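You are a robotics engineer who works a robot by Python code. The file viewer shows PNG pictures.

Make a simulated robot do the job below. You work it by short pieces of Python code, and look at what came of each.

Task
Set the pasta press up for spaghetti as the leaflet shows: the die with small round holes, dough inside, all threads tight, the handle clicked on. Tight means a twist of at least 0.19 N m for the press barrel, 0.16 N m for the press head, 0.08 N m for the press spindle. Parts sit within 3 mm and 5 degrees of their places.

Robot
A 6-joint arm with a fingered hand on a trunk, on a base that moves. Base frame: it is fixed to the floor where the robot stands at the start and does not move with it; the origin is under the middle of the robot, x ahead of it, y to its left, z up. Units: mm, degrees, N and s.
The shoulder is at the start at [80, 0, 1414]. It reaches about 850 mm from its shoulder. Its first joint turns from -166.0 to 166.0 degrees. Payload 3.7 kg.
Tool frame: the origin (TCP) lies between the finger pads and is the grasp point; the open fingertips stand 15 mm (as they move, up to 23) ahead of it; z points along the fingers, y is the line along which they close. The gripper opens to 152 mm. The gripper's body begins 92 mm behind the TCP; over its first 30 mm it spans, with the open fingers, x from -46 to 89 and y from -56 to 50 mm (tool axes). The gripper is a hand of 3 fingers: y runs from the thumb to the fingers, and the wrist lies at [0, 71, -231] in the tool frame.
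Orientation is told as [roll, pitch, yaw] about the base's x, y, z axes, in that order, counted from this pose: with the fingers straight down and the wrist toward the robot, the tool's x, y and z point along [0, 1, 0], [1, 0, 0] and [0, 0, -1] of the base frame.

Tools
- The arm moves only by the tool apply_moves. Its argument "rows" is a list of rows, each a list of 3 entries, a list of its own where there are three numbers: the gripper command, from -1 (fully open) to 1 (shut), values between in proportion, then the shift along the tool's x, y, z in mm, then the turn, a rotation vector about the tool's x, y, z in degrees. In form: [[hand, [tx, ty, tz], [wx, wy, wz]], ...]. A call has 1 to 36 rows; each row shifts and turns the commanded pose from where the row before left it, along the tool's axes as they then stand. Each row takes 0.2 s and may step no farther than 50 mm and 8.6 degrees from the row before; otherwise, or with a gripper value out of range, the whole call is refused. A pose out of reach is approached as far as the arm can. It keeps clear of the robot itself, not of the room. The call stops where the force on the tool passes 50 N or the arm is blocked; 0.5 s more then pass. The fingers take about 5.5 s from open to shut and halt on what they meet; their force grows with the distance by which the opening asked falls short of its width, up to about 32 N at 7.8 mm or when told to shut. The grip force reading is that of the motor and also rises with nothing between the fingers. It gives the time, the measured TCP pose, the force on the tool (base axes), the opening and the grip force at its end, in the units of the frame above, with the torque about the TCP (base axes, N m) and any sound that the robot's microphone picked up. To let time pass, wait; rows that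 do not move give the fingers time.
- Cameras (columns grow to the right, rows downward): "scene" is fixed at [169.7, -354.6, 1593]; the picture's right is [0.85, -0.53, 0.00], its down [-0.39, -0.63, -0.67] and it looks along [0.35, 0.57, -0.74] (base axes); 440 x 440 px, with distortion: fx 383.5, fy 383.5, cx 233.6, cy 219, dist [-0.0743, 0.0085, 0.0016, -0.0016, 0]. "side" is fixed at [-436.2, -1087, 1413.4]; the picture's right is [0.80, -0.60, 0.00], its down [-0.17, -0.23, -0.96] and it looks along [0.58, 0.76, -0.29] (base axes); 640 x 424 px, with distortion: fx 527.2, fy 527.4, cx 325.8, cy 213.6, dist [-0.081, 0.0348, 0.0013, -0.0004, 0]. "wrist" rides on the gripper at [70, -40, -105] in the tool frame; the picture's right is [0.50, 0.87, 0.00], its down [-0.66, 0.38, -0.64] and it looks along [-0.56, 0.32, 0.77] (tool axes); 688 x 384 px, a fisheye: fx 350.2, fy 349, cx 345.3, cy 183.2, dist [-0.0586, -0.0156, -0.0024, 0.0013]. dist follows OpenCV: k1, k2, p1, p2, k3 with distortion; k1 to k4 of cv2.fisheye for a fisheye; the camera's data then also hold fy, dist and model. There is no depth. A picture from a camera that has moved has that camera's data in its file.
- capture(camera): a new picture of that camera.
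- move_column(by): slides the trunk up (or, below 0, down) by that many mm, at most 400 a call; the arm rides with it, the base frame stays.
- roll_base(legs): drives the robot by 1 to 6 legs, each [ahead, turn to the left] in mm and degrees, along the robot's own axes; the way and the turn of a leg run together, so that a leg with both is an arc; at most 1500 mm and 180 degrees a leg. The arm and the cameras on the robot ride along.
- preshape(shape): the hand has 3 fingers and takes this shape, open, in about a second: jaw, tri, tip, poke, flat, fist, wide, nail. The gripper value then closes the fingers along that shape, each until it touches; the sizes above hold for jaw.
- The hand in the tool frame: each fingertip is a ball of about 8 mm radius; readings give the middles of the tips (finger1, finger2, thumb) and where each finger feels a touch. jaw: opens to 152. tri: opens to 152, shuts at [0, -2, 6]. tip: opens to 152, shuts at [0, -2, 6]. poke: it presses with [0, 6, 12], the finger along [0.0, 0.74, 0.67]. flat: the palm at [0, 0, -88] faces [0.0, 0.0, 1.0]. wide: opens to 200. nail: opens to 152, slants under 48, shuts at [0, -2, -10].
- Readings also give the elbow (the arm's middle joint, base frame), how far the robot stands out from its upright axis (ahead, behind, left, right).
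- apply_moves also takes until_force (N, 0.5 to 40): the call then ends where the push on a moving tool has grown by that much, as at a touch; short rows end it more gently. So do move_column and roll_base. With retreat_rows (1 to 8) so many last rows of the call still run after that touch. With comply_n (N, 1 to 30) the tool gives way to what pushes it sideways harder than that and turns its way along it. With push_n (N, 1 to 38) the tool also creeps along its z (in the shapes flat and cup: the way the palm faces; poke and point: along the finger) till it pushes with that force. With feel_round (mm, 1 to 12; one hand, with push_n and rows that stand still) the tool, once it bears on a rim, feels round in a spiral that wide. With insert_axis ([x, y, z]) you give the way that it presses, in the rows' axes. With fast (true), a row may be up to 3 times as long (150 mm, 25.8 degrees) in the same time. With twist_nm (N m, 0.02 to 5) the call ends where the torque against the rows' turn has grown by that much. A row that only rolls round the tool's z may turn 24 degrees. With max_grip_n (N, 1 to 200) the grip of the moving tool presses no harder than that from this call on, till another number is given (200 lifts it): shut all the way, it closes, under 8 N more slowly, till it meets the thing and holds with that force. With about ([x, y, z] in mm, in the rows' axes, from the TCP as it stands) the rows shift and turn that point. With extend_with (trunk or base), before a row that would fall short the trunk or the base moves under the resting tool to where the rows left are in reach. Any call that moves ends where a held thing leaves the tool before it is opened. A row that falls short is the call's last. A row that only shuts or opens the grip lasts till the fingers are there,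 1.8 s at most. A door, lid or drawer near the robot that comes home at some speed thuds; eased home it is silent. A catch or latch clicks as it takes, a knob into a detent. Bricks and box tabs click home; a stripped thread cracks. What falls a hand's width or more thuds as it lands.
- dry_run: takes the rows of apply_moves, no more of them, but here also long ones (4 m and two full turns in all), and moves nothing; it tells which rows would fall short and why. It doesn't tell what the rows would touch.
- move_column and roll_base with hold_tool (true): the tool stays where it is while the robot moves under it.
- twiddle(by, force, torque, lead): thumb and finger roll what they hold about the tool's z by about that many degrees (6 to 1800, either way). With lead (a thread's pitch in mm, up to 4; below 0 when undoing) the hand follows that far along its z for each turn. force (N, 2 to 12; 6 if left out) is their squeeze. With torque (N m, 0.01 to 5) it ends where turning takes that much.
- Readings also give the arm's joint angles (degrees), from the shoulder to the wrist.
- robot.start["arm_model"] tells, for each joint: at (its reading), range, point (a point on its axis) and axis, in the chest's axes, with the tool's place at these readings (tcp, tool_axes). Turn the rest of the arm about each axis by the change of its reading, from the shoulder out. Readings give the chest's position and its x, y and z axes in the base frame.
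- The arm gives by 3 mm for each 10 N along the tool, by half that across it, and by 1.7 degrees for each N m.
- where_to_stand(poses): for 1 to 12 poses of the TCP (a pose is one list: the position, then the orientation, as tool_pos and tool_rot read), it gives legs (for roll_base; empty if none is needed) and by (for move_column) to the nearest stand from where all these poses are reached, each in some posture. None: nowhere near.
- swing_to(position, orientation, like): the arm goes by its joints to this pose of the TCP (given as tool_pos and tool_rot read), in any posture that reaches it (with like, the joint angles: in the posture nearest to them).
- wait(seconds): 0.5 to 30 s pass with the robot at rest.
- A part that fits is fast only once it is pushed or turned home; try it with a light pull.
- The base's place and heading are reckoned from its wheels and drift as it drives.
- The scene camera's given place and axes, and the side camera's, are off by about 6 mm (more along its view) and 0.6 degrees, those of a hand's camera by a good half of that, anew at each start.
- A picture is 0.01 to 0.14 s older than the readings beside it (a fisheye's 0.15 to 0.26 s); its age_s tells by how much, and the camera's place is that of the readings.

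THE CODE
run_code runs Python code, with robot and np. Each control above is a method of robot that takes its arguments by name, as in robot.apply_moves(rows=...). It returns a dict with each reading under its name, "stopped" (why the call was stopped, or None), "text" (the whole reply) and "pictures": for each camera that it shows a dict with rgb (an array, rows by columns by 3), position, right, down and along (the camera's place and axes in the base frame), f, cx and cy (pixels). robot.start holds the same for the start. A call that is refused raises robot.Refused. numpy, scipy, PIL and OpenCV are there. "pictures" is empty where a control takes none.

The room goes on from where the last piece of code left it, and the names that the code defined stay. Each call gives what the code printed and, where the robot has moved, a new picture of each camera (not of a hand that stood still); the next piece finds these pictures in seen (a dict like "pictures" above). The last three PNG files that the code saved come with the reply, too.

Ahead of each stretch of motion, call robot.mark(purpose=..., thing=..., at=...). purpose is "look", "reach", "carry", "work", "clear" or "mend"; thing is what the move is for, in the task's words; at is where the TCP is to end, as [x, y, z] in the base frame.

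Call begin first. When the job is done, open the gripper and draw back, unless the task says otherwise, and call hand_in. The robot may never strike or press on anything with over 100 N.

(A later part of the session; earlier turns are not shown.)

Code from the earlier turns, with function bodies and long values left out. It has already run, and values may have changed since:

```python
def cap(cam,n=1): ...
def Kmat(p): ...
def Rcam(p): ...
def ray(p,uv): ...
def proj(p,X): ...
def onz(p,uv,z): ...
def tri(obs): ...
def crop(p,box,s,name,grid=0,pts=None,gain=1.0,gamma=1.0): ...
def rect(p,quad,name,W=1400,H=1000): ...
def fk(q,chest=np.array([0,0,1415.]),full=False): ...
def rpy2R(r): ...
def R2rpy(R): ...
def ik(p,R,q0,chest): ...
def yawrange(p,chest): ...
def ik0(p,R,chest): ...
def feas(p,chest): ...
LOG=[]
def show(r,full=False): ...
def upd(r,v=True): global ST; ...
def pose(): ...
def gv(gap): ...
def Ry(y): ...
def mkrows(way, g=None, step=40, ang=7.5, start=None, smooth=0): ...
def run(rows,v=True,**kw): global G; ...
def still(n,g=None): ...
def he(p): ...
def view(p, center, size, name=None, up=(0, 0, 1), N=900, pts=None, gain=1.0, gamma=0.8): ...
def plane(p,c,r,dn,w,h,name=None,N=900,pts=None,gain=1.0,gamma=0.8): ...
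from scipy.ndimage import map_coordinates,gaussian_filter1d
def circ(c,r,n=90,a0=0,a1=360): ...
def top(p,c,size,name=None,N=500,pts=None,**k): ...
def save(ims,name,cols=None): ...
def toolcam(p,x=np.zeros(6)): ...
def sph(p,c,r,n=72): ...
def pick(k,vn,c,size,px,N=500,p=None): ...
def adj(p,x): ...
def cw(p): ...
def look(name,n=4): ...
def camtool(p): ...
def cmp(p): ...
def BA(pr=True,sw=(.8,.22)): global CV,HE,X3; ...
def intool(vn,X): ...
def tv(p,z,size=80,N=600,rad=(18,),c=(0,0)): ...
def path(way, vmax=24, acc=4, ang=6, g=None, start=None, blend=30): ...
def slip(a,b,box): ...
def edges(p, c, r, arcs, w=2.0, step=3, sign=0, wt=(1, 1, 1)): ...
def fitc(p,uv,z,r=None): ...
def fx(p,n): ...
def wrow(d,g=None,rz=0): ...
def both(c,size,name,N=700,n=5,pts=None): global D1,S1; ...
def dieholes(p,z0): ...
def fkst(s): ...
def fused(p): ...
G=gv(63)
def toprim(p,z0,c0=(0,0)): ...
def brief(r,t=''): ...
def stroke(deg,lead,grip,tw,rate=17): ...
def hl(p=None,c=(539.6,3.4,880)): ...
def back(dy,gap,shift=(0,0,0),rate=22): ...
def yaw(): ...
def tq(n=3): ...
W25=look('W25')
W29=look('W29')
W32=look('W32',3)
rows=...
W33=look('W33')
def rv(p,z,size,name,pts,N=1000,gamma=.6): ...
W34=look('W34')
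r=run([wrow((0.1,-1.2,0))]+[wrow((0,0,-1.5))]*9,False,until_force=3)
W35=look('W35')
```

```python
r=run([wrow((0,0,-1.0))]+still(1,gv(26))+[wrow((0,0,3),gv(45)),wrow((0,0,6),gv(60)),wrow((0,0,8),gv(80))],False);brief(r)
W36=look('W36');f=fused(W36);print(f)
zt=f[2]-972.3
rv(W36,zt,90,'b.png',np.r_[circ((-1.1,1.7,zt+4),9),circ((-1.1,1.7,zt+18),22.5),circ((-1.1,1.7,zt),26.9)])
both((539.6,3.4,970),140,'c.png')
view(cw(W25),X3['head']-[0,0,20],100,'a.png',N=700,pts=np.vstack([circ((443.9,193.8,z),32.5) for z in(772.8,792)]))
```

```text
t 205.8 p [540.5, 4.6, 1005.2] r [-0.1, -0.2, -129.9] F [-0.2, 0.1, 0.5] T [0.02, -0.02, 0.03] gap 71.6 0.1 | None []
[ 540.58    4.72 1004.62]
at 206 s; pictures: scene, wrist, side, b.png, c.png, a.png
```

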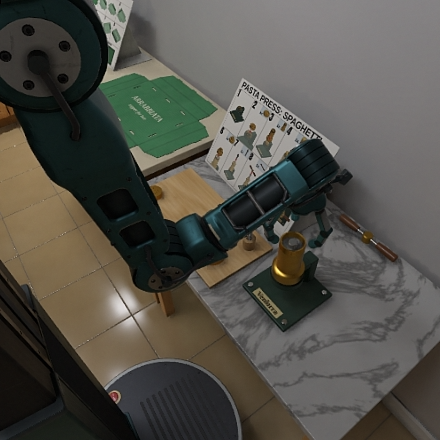

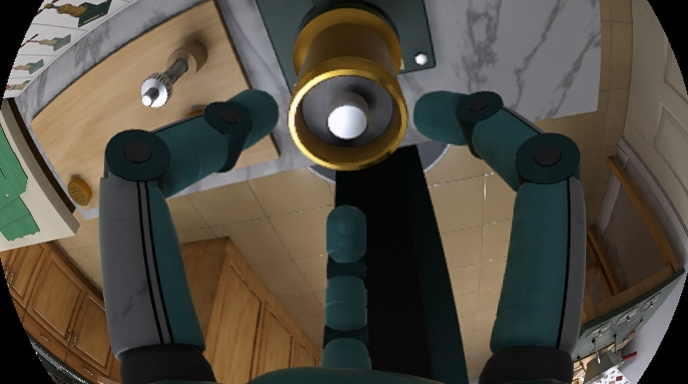

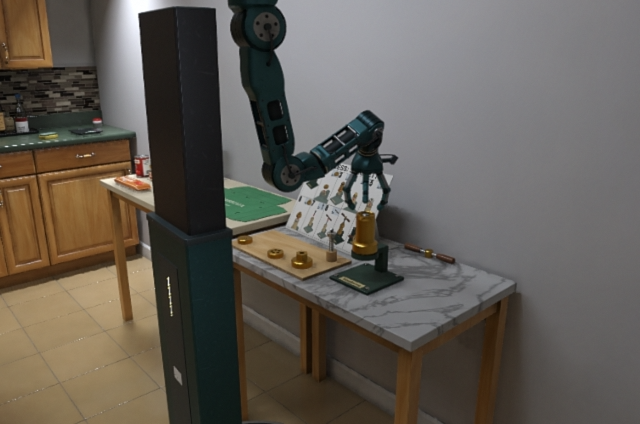

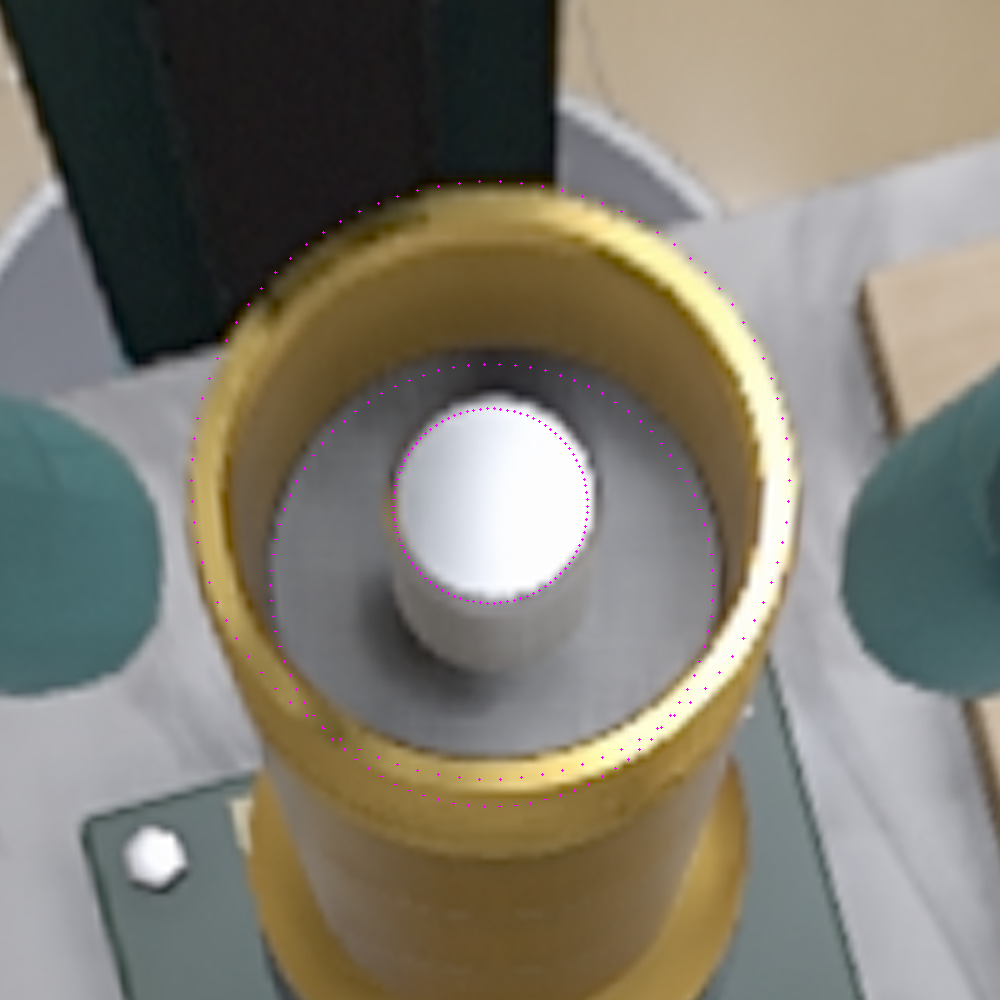

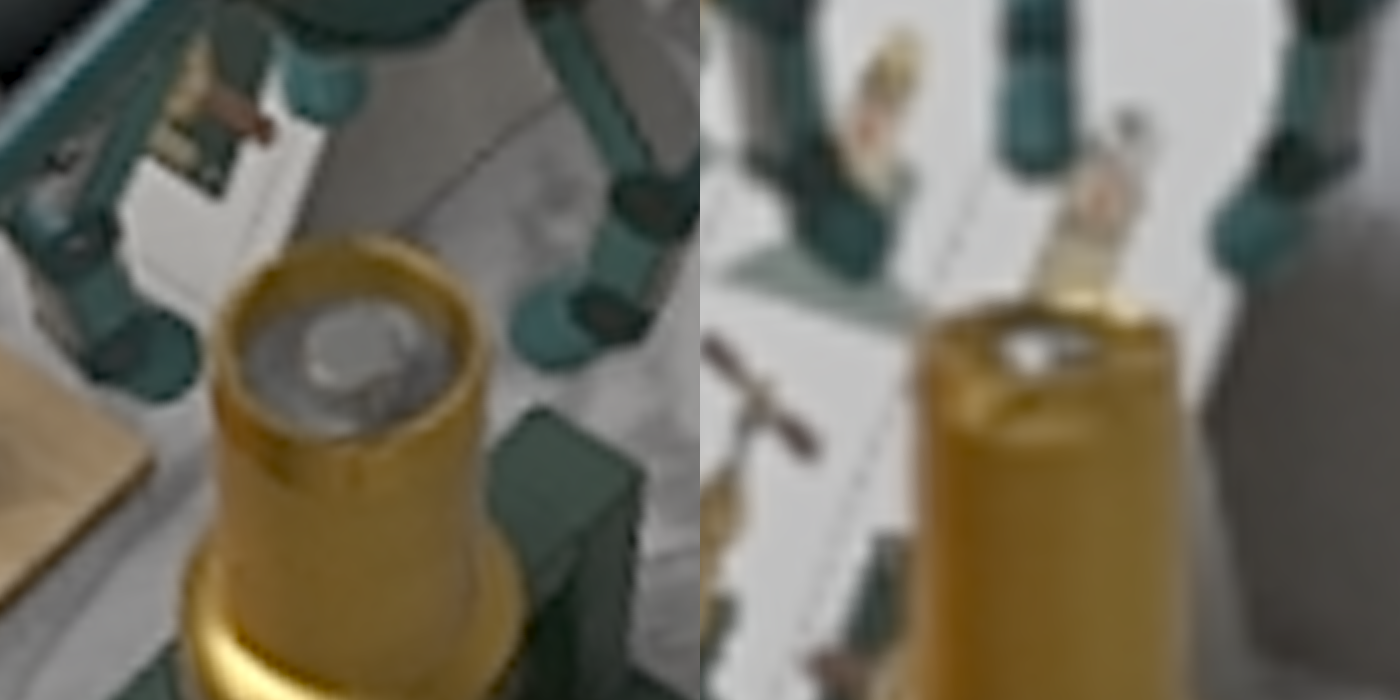

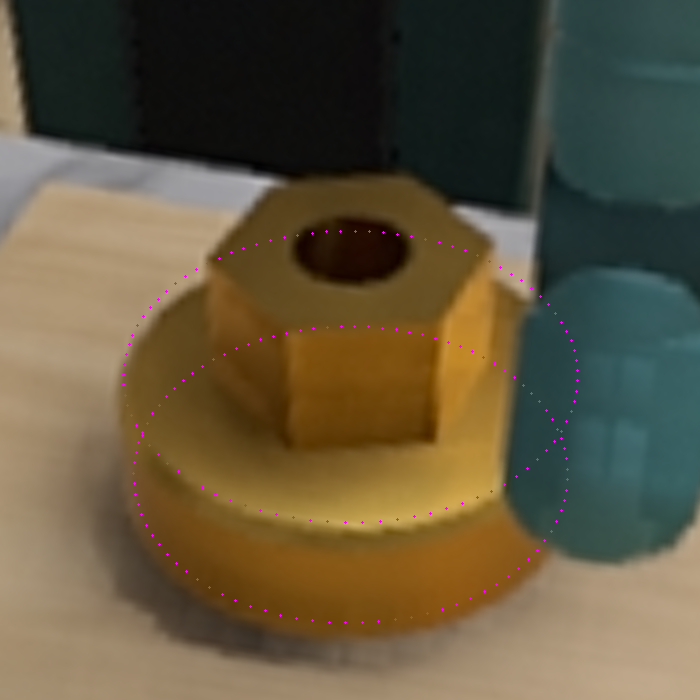

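```python
robot.mark(purpose='reach',thing='press head',at=[444,193.8,789])
rows=path([((530,25,1008),None),((450,175,940),Ry(-112)),((444,193.8,870),Ry(-108)),((444,193.8,815),None)],vmax=32,acc=7,blend=20,g=gv(84),start=(f+[.8,-.3,0],pose()[1]))
print(len(rows),robot.dry_run(rows=rows+[[G,[0,0,26],[0,0,0]]])['text'])
r=run(rows,False);brief(r)
W37=look('W37');cmp(W37);f=fused(W37);print(f)
c=X3['head']
top(cw(W37),c,90,'a.png',N=900,pts=np.r_[circ(c,7.5),circ((c[0],c[1],790),33.3),circ((c[0],c[1],773),33.3)],gamma=.7)
```

```text
14 every row is in reach
fingertips at the last pose, as now bent (base frame): [[475.0, 159.0, 783.0], [399.0, 183.0, 783.0], [459.0, 238.0, 783.0]]
 t 209.1 p [444.6, 193.8, 815.7] r [0.1, 0.3, -108.1] F [-0.3, -0.3, 0.7] T [0.04, -0.03, 0.0] gap 83.5 0.0 | None []
read [444.6 193.8 815.7] [0.1, 0.3, -108.1] cam [443.56 194.97 815.07] [   0.01    0.32 -108.01] fk [440.8  195.78 815.58] [  -0.08    0.16 -108.06]
[444.08 194.2  815.08]
at 209 s; pictures: scene, wrist, side, a.png
```

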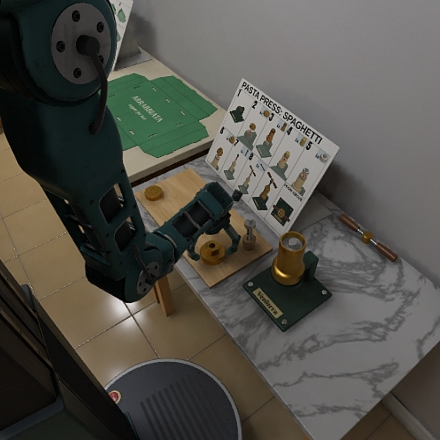

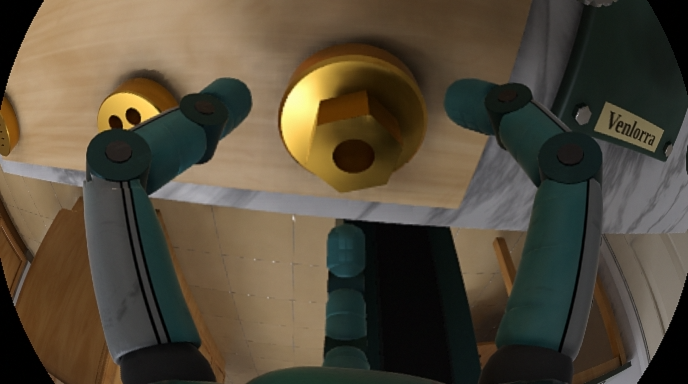

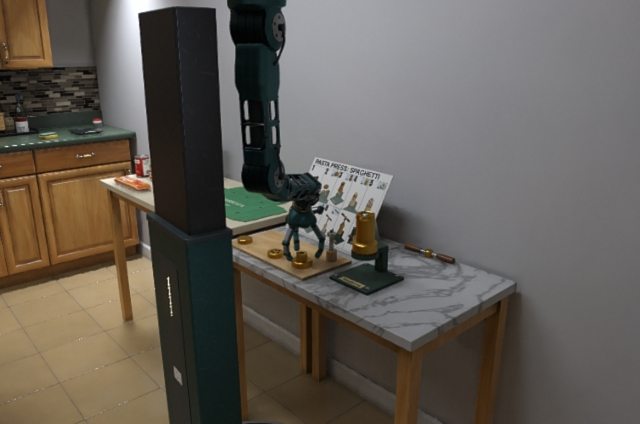

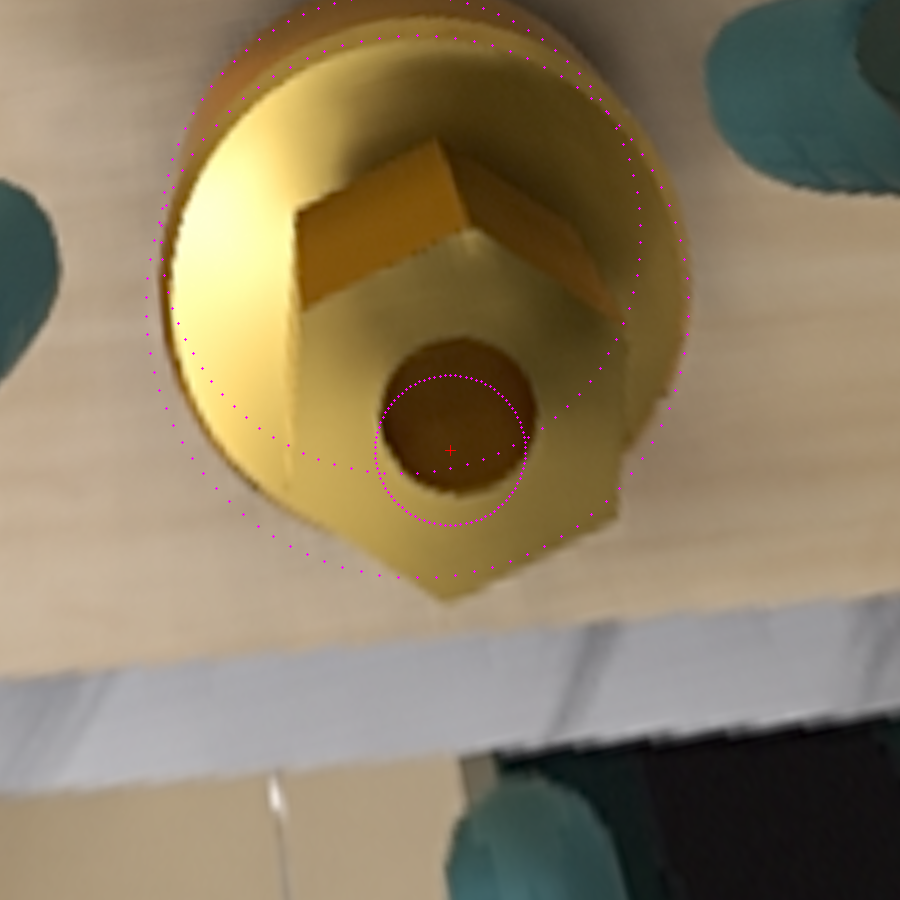

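```python
g=gv(78)
r=run([wrow((2.7,-2.1,-5),g)]+[wrow((0,0,-5),g)]*3+[wrow((0,0,-2),g)]*3,False,until_force=3);brief(r)
r=run(still(5,1),max_grip_n=26)
W38=look('W38',2)
robot.mark(purpose='carry',thing='press head',at=[540.5,3.6,986])
r=run([[1,[0,0,-d],[0,0,0]] for d in(2,3,4,3)]+still(2))
W39=look('W39',3);print(fused(W38),fused(W39))
save([tv(p,-25,90,N=700,rad=(7.7,18.5)) for p in(W38,W39)],'a.png')
def hole(p,z0,c0=(0,0),r0=7.7,w0=3.5):
    tc=adj(toolcam(p),HE);c=np.array([c0[0],c0[1],z0],float);r_=r0
    for w in(w0,1.5):
        e=edges(tc,c,r_,[(0,357)],w,sign=1);c,r_,m=fitc(tc,e,z0)
    return c,round(r_,3),round(m,2)
print(hole(W37,1,(3,1)),hole(W38,-25),hole(W39,-25))
```

```text
t 210.8 p [446.3, 190.2, 788.8] r [0.1, 0.3, -108.1] F [0.0, -0.4, 0.7] T [-0.03, -0.02, 0.04] gap 78.3 0.1 | None []
{'stopped': None, 'clock': 212.9, 'tool_pos': [446.8, 190.5, 788.6], 'tool_rot': [0.1, 0.3, -108.1], 'ft_force': [0.1, -0.5, 0.6], 'mean force': [0.28, -0.2, 0.08], 'ft_torque': [0.0, 0.02, -0.03], 'finger_gap': 62.5, 'finger_force': 26.0, 'fingertips': [[31.2, 17.8, 5.7], [-33.8, 19.7, 6.4], [0.4, -41.1, 6.3]], 'touch': [[26.8, 14.6, 5.8], [-30.4, 16.4, 6.0], [-1.7, -35.3, 5.9]], 'joint angles': [-28.0, -2.9, 0.0, 75.4, 37.2, -47.4, 117.0], "joints allow a turn about the tool's z of": [30.0, -320.0], 'trunk travel left (down, up)': [-835.0, 5.0]}
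{'stopped': None, 'clock': 214.2, 'tool_pos': [446.6, 192.3, 799.7], 'tool_rot': [0.1, 0.3, -108.1], 'ft_force': [0.4, 0.8, -3.5], 'mean force': [0.26, -0.16, -3.31], 'ft_torque': [-0.06, 0.02, 0.02], 'finger_gap': 62.5, 'finger_force': 26.3, 'fingertips': [[31.2, 17.8, 5.7], [-33.8, 19.7, 6.4], [0.4, -41.1, 6.3]], 'touch': [[27.1, 15.2, 5.7], [-30.4, 16.9, 6.9], [-1.4, -35.0, 6.2]], 'joint angles': [-28.2, -4.0, 0.0, 79.3, 35.5, -49.5, 119.5], "joints allow a turn about the tool's z of": [30.0, -320.0], 'trunk travel left (down, up)': [-835.0, 5.0]}
[446.3  191.13 788.96] [446.03 191.95 800.25]
(array([4.14, 0.82, 1.  ]), np.float64(7.795), 0.09) (array([ -2.7 ,  -0.98, -25.  ]), np.float64(8.15), 0.09) (array([ -2.74,  -1.16, -25.  ]), np.float64(8.161), 0.04)
at 214 s; pictures: scene, wrist, side, a.png
```

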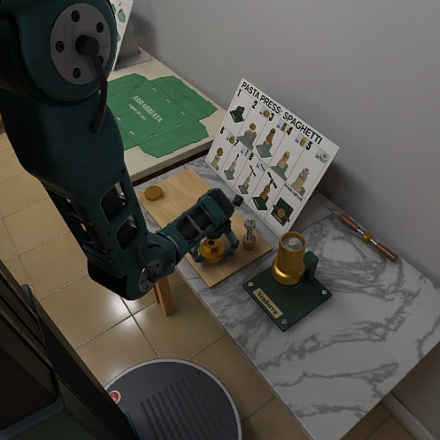

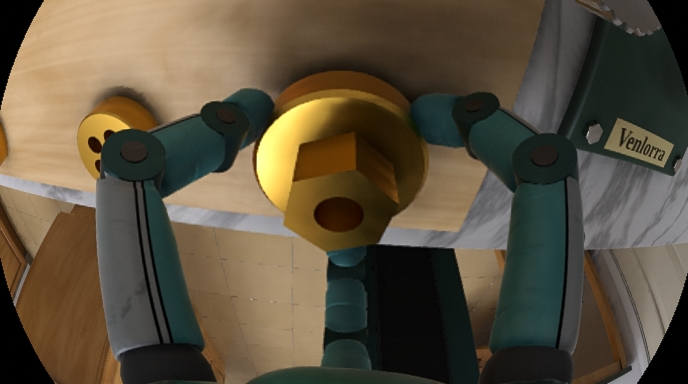

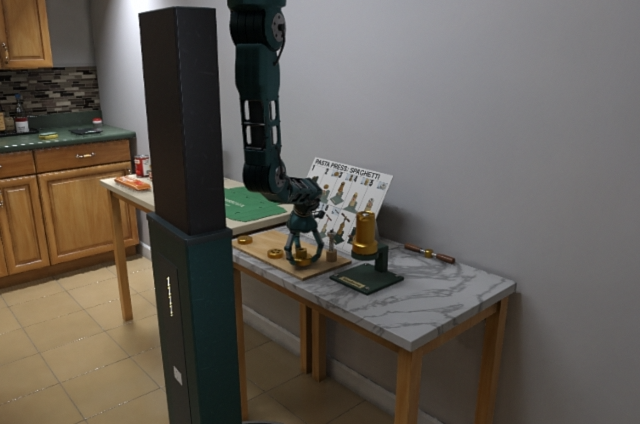

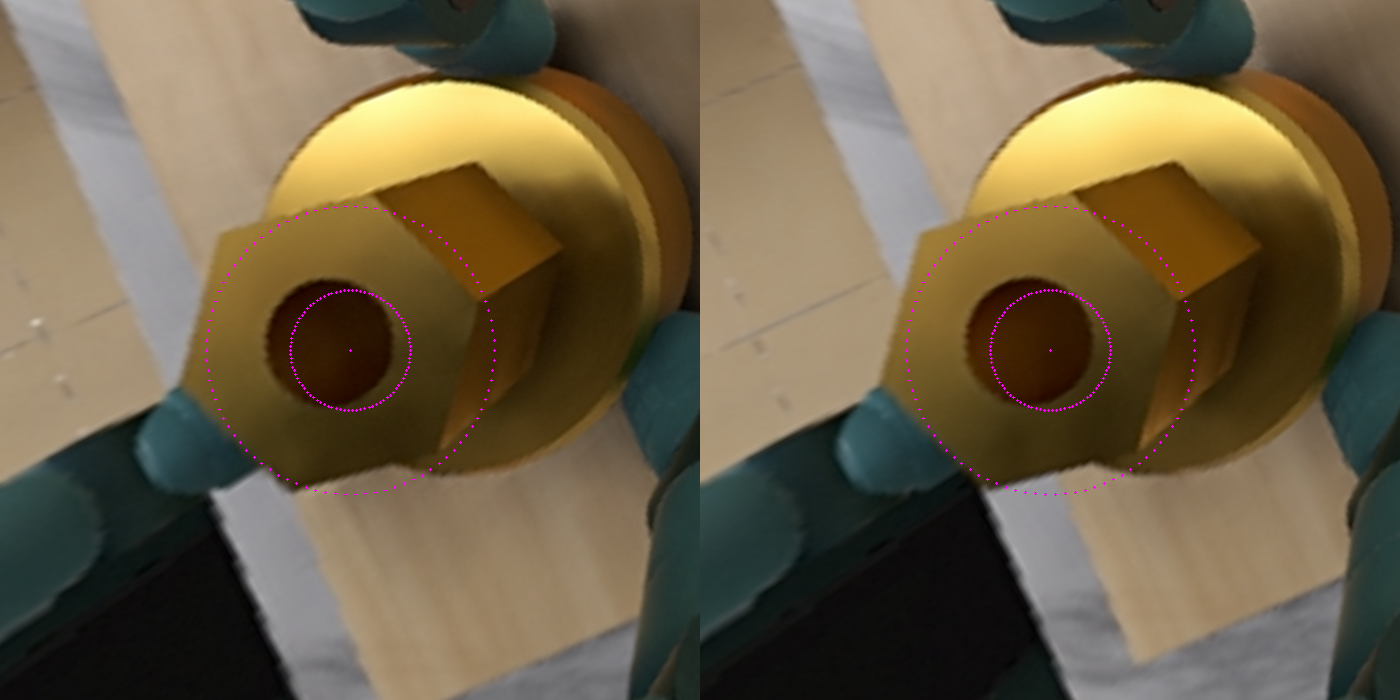

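```python
AX=np.array([540.5,3.6]);HO=np.array([-1.9,-1.6,0])
t=np.r_[AX,997]-Ry(-105)@HO
rows=path([((447,190,900),None),((500,85,1010),Ry(-107)),(t+[0,0,14],Ry(-105)),(t,None)],vmax=24,acc=4,blend=20,start=(fused(W39),pose()[1]))
print(t,len(rows),robot.dry_run(rows=rows)['text'])
r=run(rows,False);brief(r)
W40=look('W40');f=fused(W40);cmp(W40);print(f,hole(W40,-25,(-2.7,-1)))
def barrelpts(f,o): return np.vstack([circ((o[0],o[1],f[2]-z),r_) for z,r_ in[(972.3,26.9),(887.5,36)]])
rv(W40,25,130,'b.png',np.r_[circ((HO[0],HO[1],16),33.4),barrelpts(f,HO)])
rv(W36,25,130,'a.png',barrelpts(fused(W36),(-.7,.9)))
both((539.6,3.4,980),140,'c.png')
```

```text
[541.92   1.56 997.  ] 20 every row is in reach
fingertips at the last pose, as now bent (base frame): [[569.0, -24.0, 992.0], [506.0, -9.0, 992.0], [554.0, 40.0, 992.0]]
 t 218.7 p [543.1, 0.7, 998.1] r [-0.4, -0.2, -105.1] F [0.5, -0.2, -3.6] T [-0.04, -0.01, 0.01] gap 62.3 25.8 | None []
read [543.1   0.7 998.1] [-0.4, -0.2, -105.1] cam [543.07   2.96 997.11] [  -0.2    -0.09 -104.95] fk [540.41   2.87 998.49] [  -0.31   -0.14 -105.06]
[543.28   1.53 997.53] (array([ -2.67,  -1.2 , -25.  ]), np.float64(8.155), 0.09)
at 219 s; pictures: scene, wrist, side, b.png, a.png, c.png
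```

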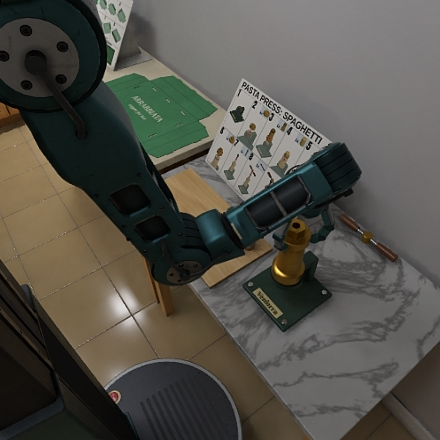

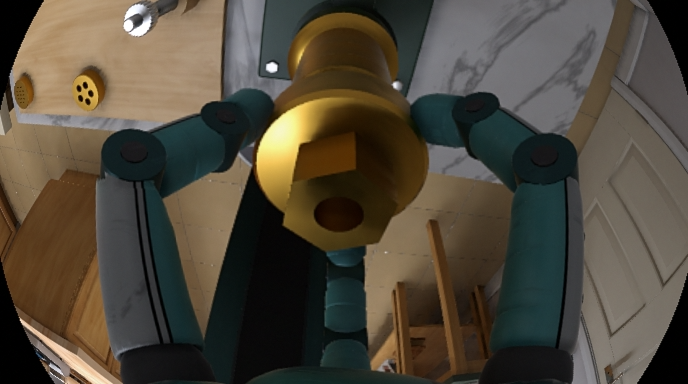

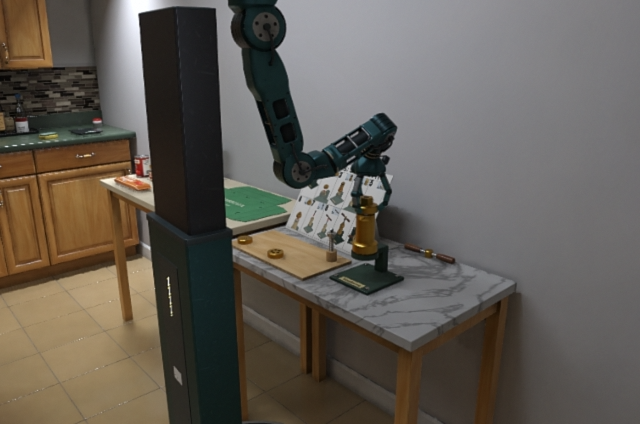

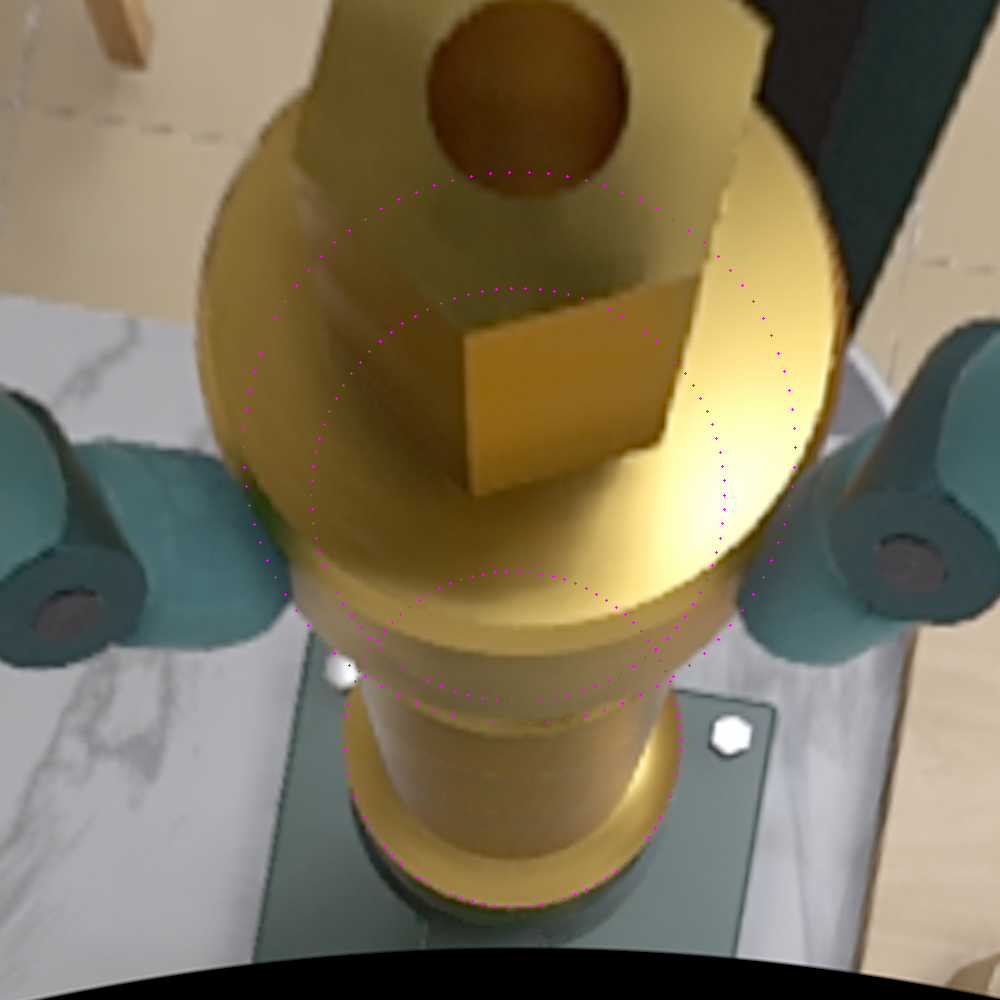

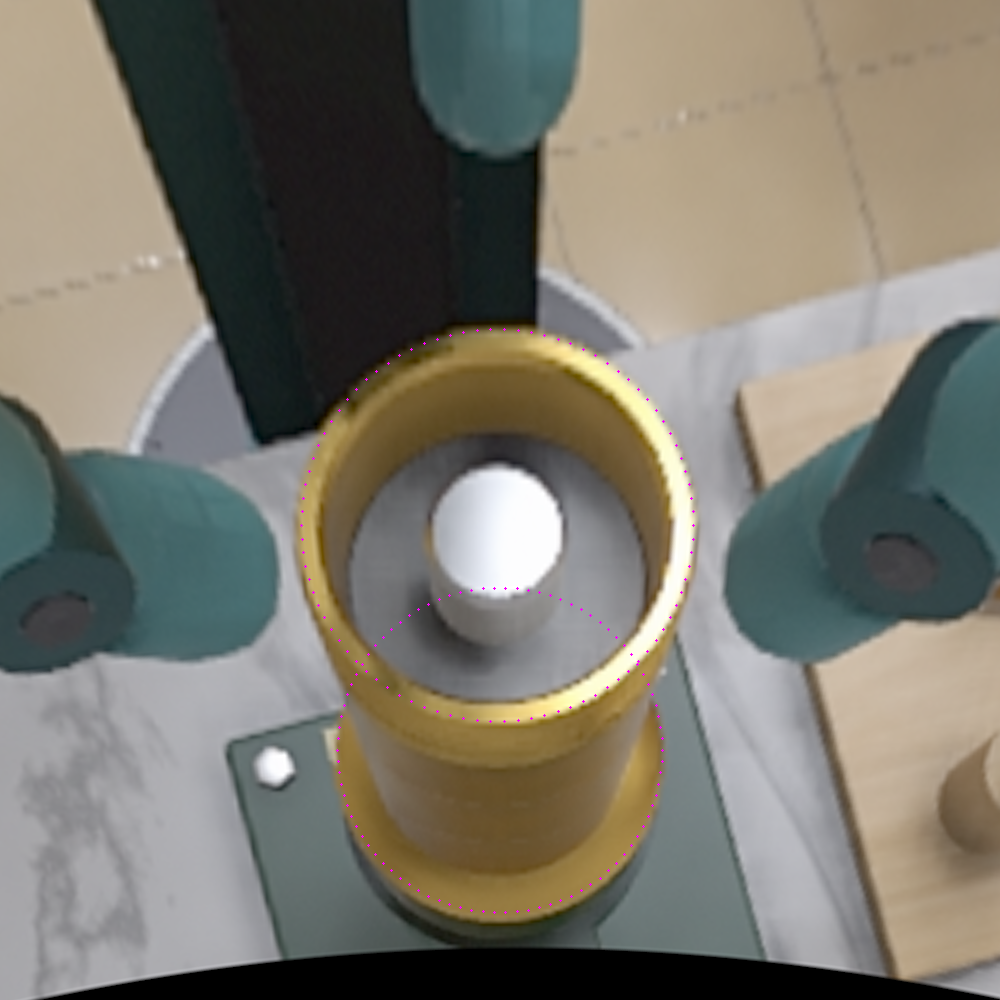

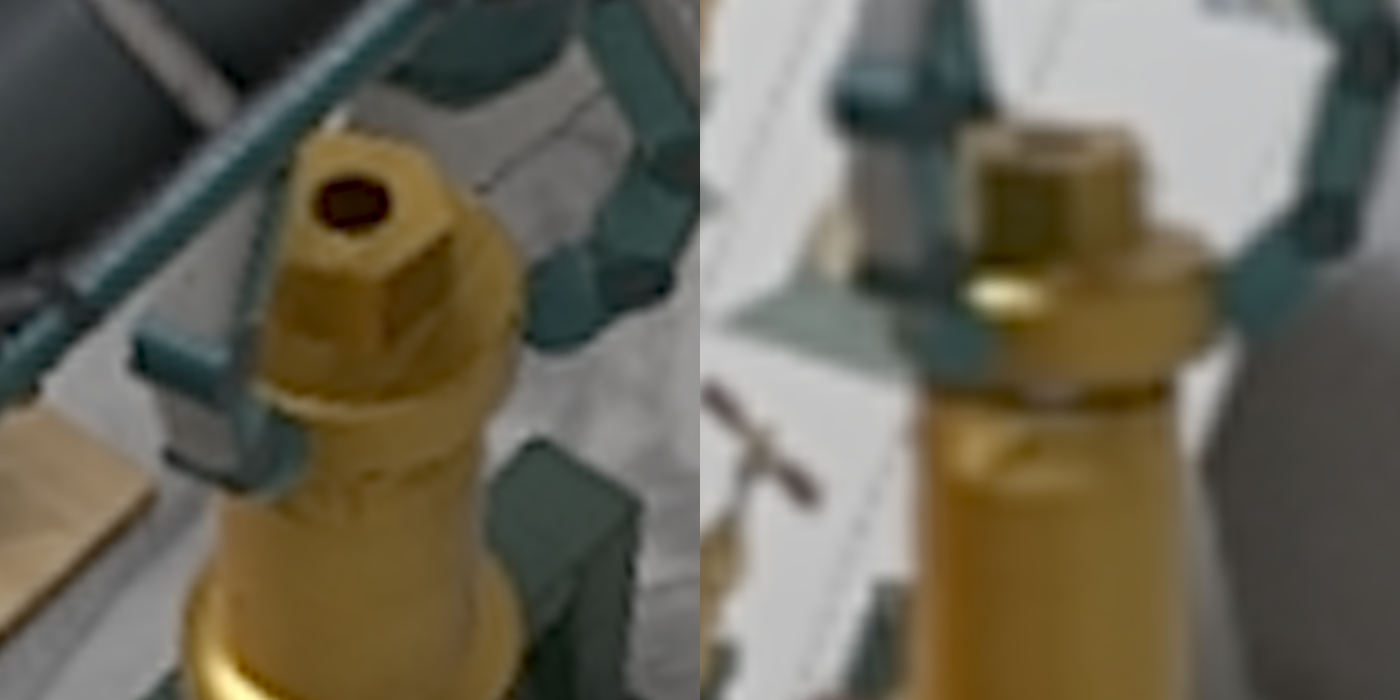

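```python
r=run([wrow((-1.6,-.3,-3))]+[wrow((0,0,-2))]*7,False,until_force=4);brief(r)
robot.mark(purpose='work',thing='press head',at=[540.5,3.6,978])
r=run(still(5),False,push_n=5,comply_n=1.5);brief(r)
W41=look('W41');f=fused(W41);print(f,hole(W41,-25,(-2.7,-1)))
rv(W41,25,130,'b.png',np.r_[circ((HO[0],HO[1],16),33.4),barrelpts(f,HO)])
both((539.6,3.4,980),140,'c.png')
```

```text
t 220.9 p [542.6, 1.2, 984.3] r [-0.1, 0.0, -105.0] F [2.4, 1.6, -3.1] T [0.1, -0.07, 0.01] gap 62.4 25.9 | stopped in row 8: the force on the tool changed by as much as was asked; the commanded pose now lies on the row's line, as far along as the tool got []
 t 222.1 p [542.7, 1.2, 984.0] r [-0.2, 0.0, -105.0] F [1.44, 1.27, 1.06] T [0.1, -0.05, 0.01] gap 62.4 26.2 | None []
[542.61   1.6  983.96] (array([ -3.05,  -0.93, -25.  ]), np.float64(8.145), 0.09)
at 222 s; pictures: scene, wrist, side, b.png, c.png
```

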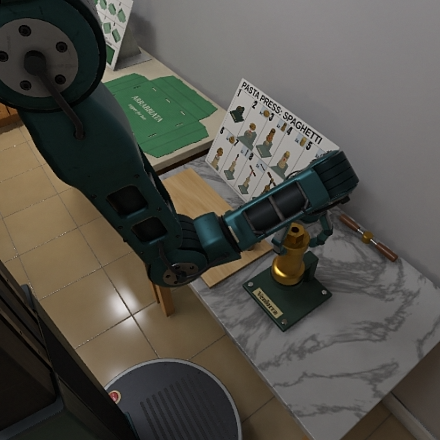

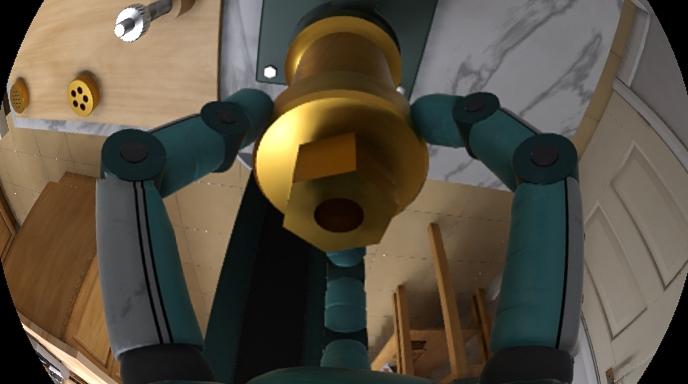

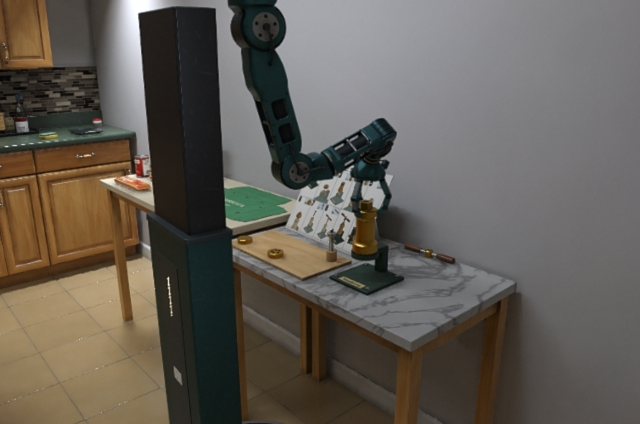

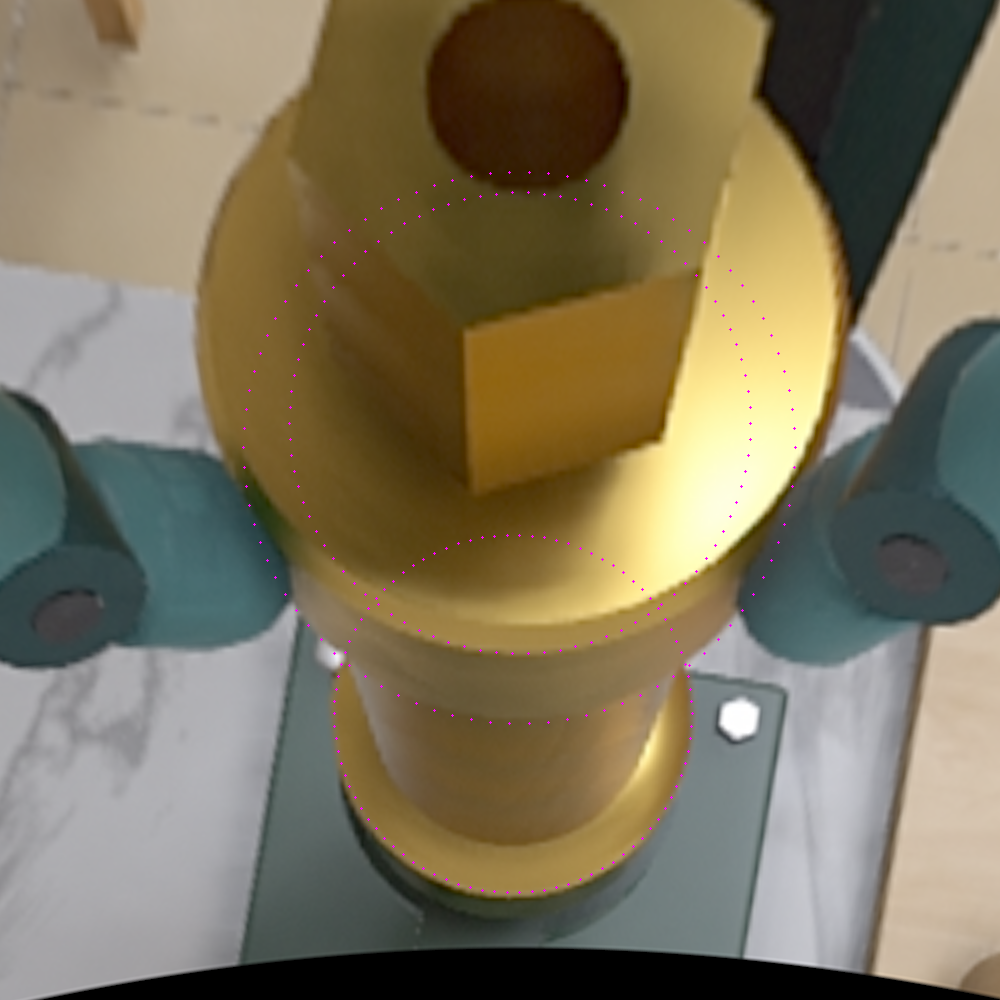

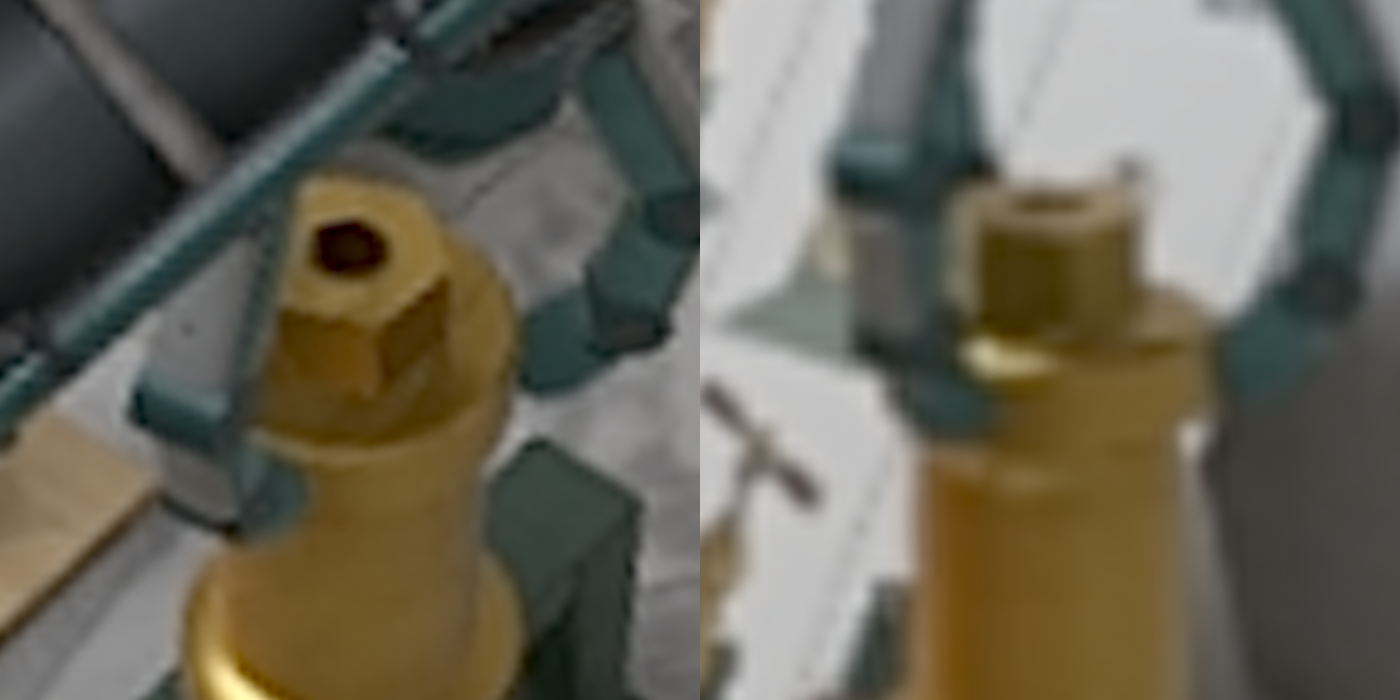

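```python
def holez(p,z0=-25,c0=(0,0)):
    c,r_,m=hole(p,z0,c0);O=adj(toolcam(p),HE)['position'];return c,r_,m,O+(c-O)*8.06/r_
def hl2():
    p=fx(cap('side',4),'D');o=view(p,(540,3.5,1005),60,N=240,gamma=1).astype(float)
    prof=(o[:,90:150,0]-o[:,90:150,2]).mean(1);g=gaussian_filter1d(prof,4,order=1);i=np.argmax(g[40:200])+40;return i/4
print(hl2())
r=run([[1,[0,0,.13],[0,0,12.4]]]*5,False,max_grip_n=7,twist_nm=.14,about=HO.tolist());brief(r,'first')
if not r['stopped']:
    sh=pose()[1]@HO
    for i in range(3):
        r=back(-97-yaw(),74,sh);sh=(0,0,0)
        r=stroke(71,3.5,7,0.13,rate=15);brief(LOG[-2],'grip');brief(r,'turn')
        w=look('Wh',2);print(fused(w),holez(w),hl2())
        if r['stopped'] or abs(r['ft_torque'][2])>.13: break
both((539.6,3.4,980),140,'c.png')
```

```text
20.0
first t 223.6 p [539.7, 0.9, 984.2] r [-0.2, -0.2, -166.8] F [-1.6, 0.4, 0.1] T [-0.02, 0.0, 0.01] gap 64.5 7.1 | None []
Traceback (most recent call last):
  File "code55", line 12, in <module>
    r=back(-97-yaw(),74,sh);sh=(0,0,0)
  File "code39", line 11, in back
    return run(rows,False)
  File "code7", line 31, in run
    r=robot.apply_moves(rows=rows,**kw);G=rows[-1][0];return upd(r,v)
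Refused: row 2 steps farther than a row can; nothing moved
at 224 s; pictures: scene, wrist, side
```

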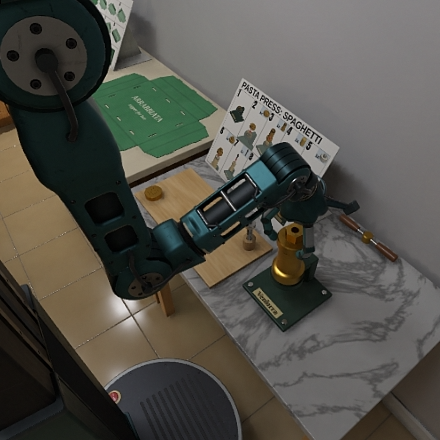

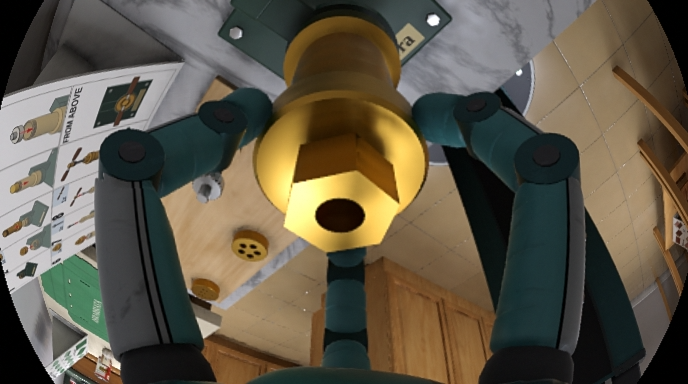

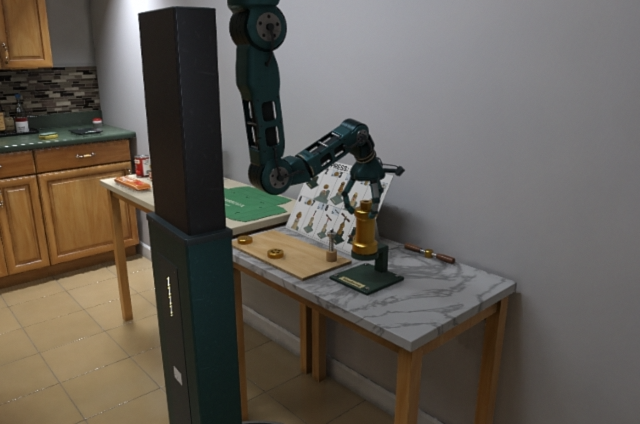

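```python
def back(dy,gap,shift=(0,0,0),rate=22):
    g=gv(gap);rows=[[g,[0,0,0],[0,0,0]]] if G>g+.02 else []
    d=pose()[1].T@np.array(shift,float)
    if np.linalg.norm(d)>1.8:
        a=float(np.clip(dy,-8,8));rows.append([g,d.tolist(),[0,0,-a]]);dy-=a;d=d*0
    n=int(np.ceil(abs(dy)/rate))
    rows+=[[g,d.tolist() if i==0 else [0,0,0],[0,0,-dy/n]] for i in range(n)]
    return run(rows,False)
sh=pose()[1]@HO+[-.2,0,0]
for i in range(4):
    r=back(-97-yaw(),74,sh);sh=(0,0,0)
    r=stroke(71,3.5,7,0.13,rate=15);brief(LOG[-2],'grip');brief(r,'turn')
    w=look('Wh',2);print(fused(w),holez(w),hl2())
    if r['stopped'] or abs(r['ft_torque'][2])>.13: break
both((539.6,3.4,980),140,'c.png')
```

```text
grip t 227.8 p [541.4, 3.3, 982.6] r [-0.5, 0.0, -96.9] F [-0.32, -0.16, 0.2] T [-0.02, 0.0, 0.01] gap 63.5 6.8 | None []
turn t 229.4 p [540.5, 3.2, 982.6] r [0.4, -0.1, -168.0] F [-0.8, 0.0, 0.3] T [0.06, 0.02, 0.03] gap 63.6 7.0 | None []
[540.5    3.09 982.27] (array([ -1.73,   0.94, -25.  ]), np.float64(8.135), 0.09, array([ -1.07,   0.56, -25.74])) 21.5
grip t 232.9 p [541.0, 3.6, 981.6] r [-0.2, -0.1, -97.0] F [0.24, 0.65, 0.35] T [0.0, 0.01, -0.01] gap 64.1 7.0 | None []
turn t 234.3 p [541.4, 3.8, 980.8] r [0.0, -0.3, -168.0] F [-1.0, 1.4, -0.2] T [0.0, -0.02, 0.03] gap 63.0 7.3 | None []
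[540.96   3.52 980.95] (array([ -1.64,   1.4 , -25.  ]), np.float64(8.192), 0.09, array([ -0.51,   0.73, -26.3 ])) 21.75
grip t 237.7 p [540.7, 3.5, 982.0] r [-0.2, 0.2, -96.8] F [0.06, 0.18, 0.19] T [0.0, 0.0, 0.01] gap 61.9 6.9 | None []
turn t 239.1 p [540.6, 3.4, 982.0] r [0.1, 0.2, -168.0] F [-0.5, 1.0, -0.3] T [0.03, 0.0, 0.04] gap 62.4 6.9 | None []
[540.37   3.45 981.32] (array([ -1.14,   1.02, -25.  ]), np.float64(8.081), 0.09, array([ -0.96,   0.91, -25.21])) 22.5
grip t 242.4 p [541.1, 2.4, 979.3] r [-0.3, -0.1, -97.1] F [0.05, -0.1, 0.15] T [-0.04, -0.02, -0.01] gap 64.1 6.8 | None []
turn t 243.8 p [541.5, 4.3, 979.8] r [-0.3, 0.0, -167.9] F [0.1, 0.8, 0.6] T [0.0, 0.01, 0.05] gap 62.9 6.6 | None []
[540.23   3.73 979.57] (array([ -1.67,   1.61, -25.  ]), np.float64(8.181), 0.09, array([ -0.63,   0.99, -26.19])) 24.75
at 244 s; pictures: scene, wrist, side, c.png
```

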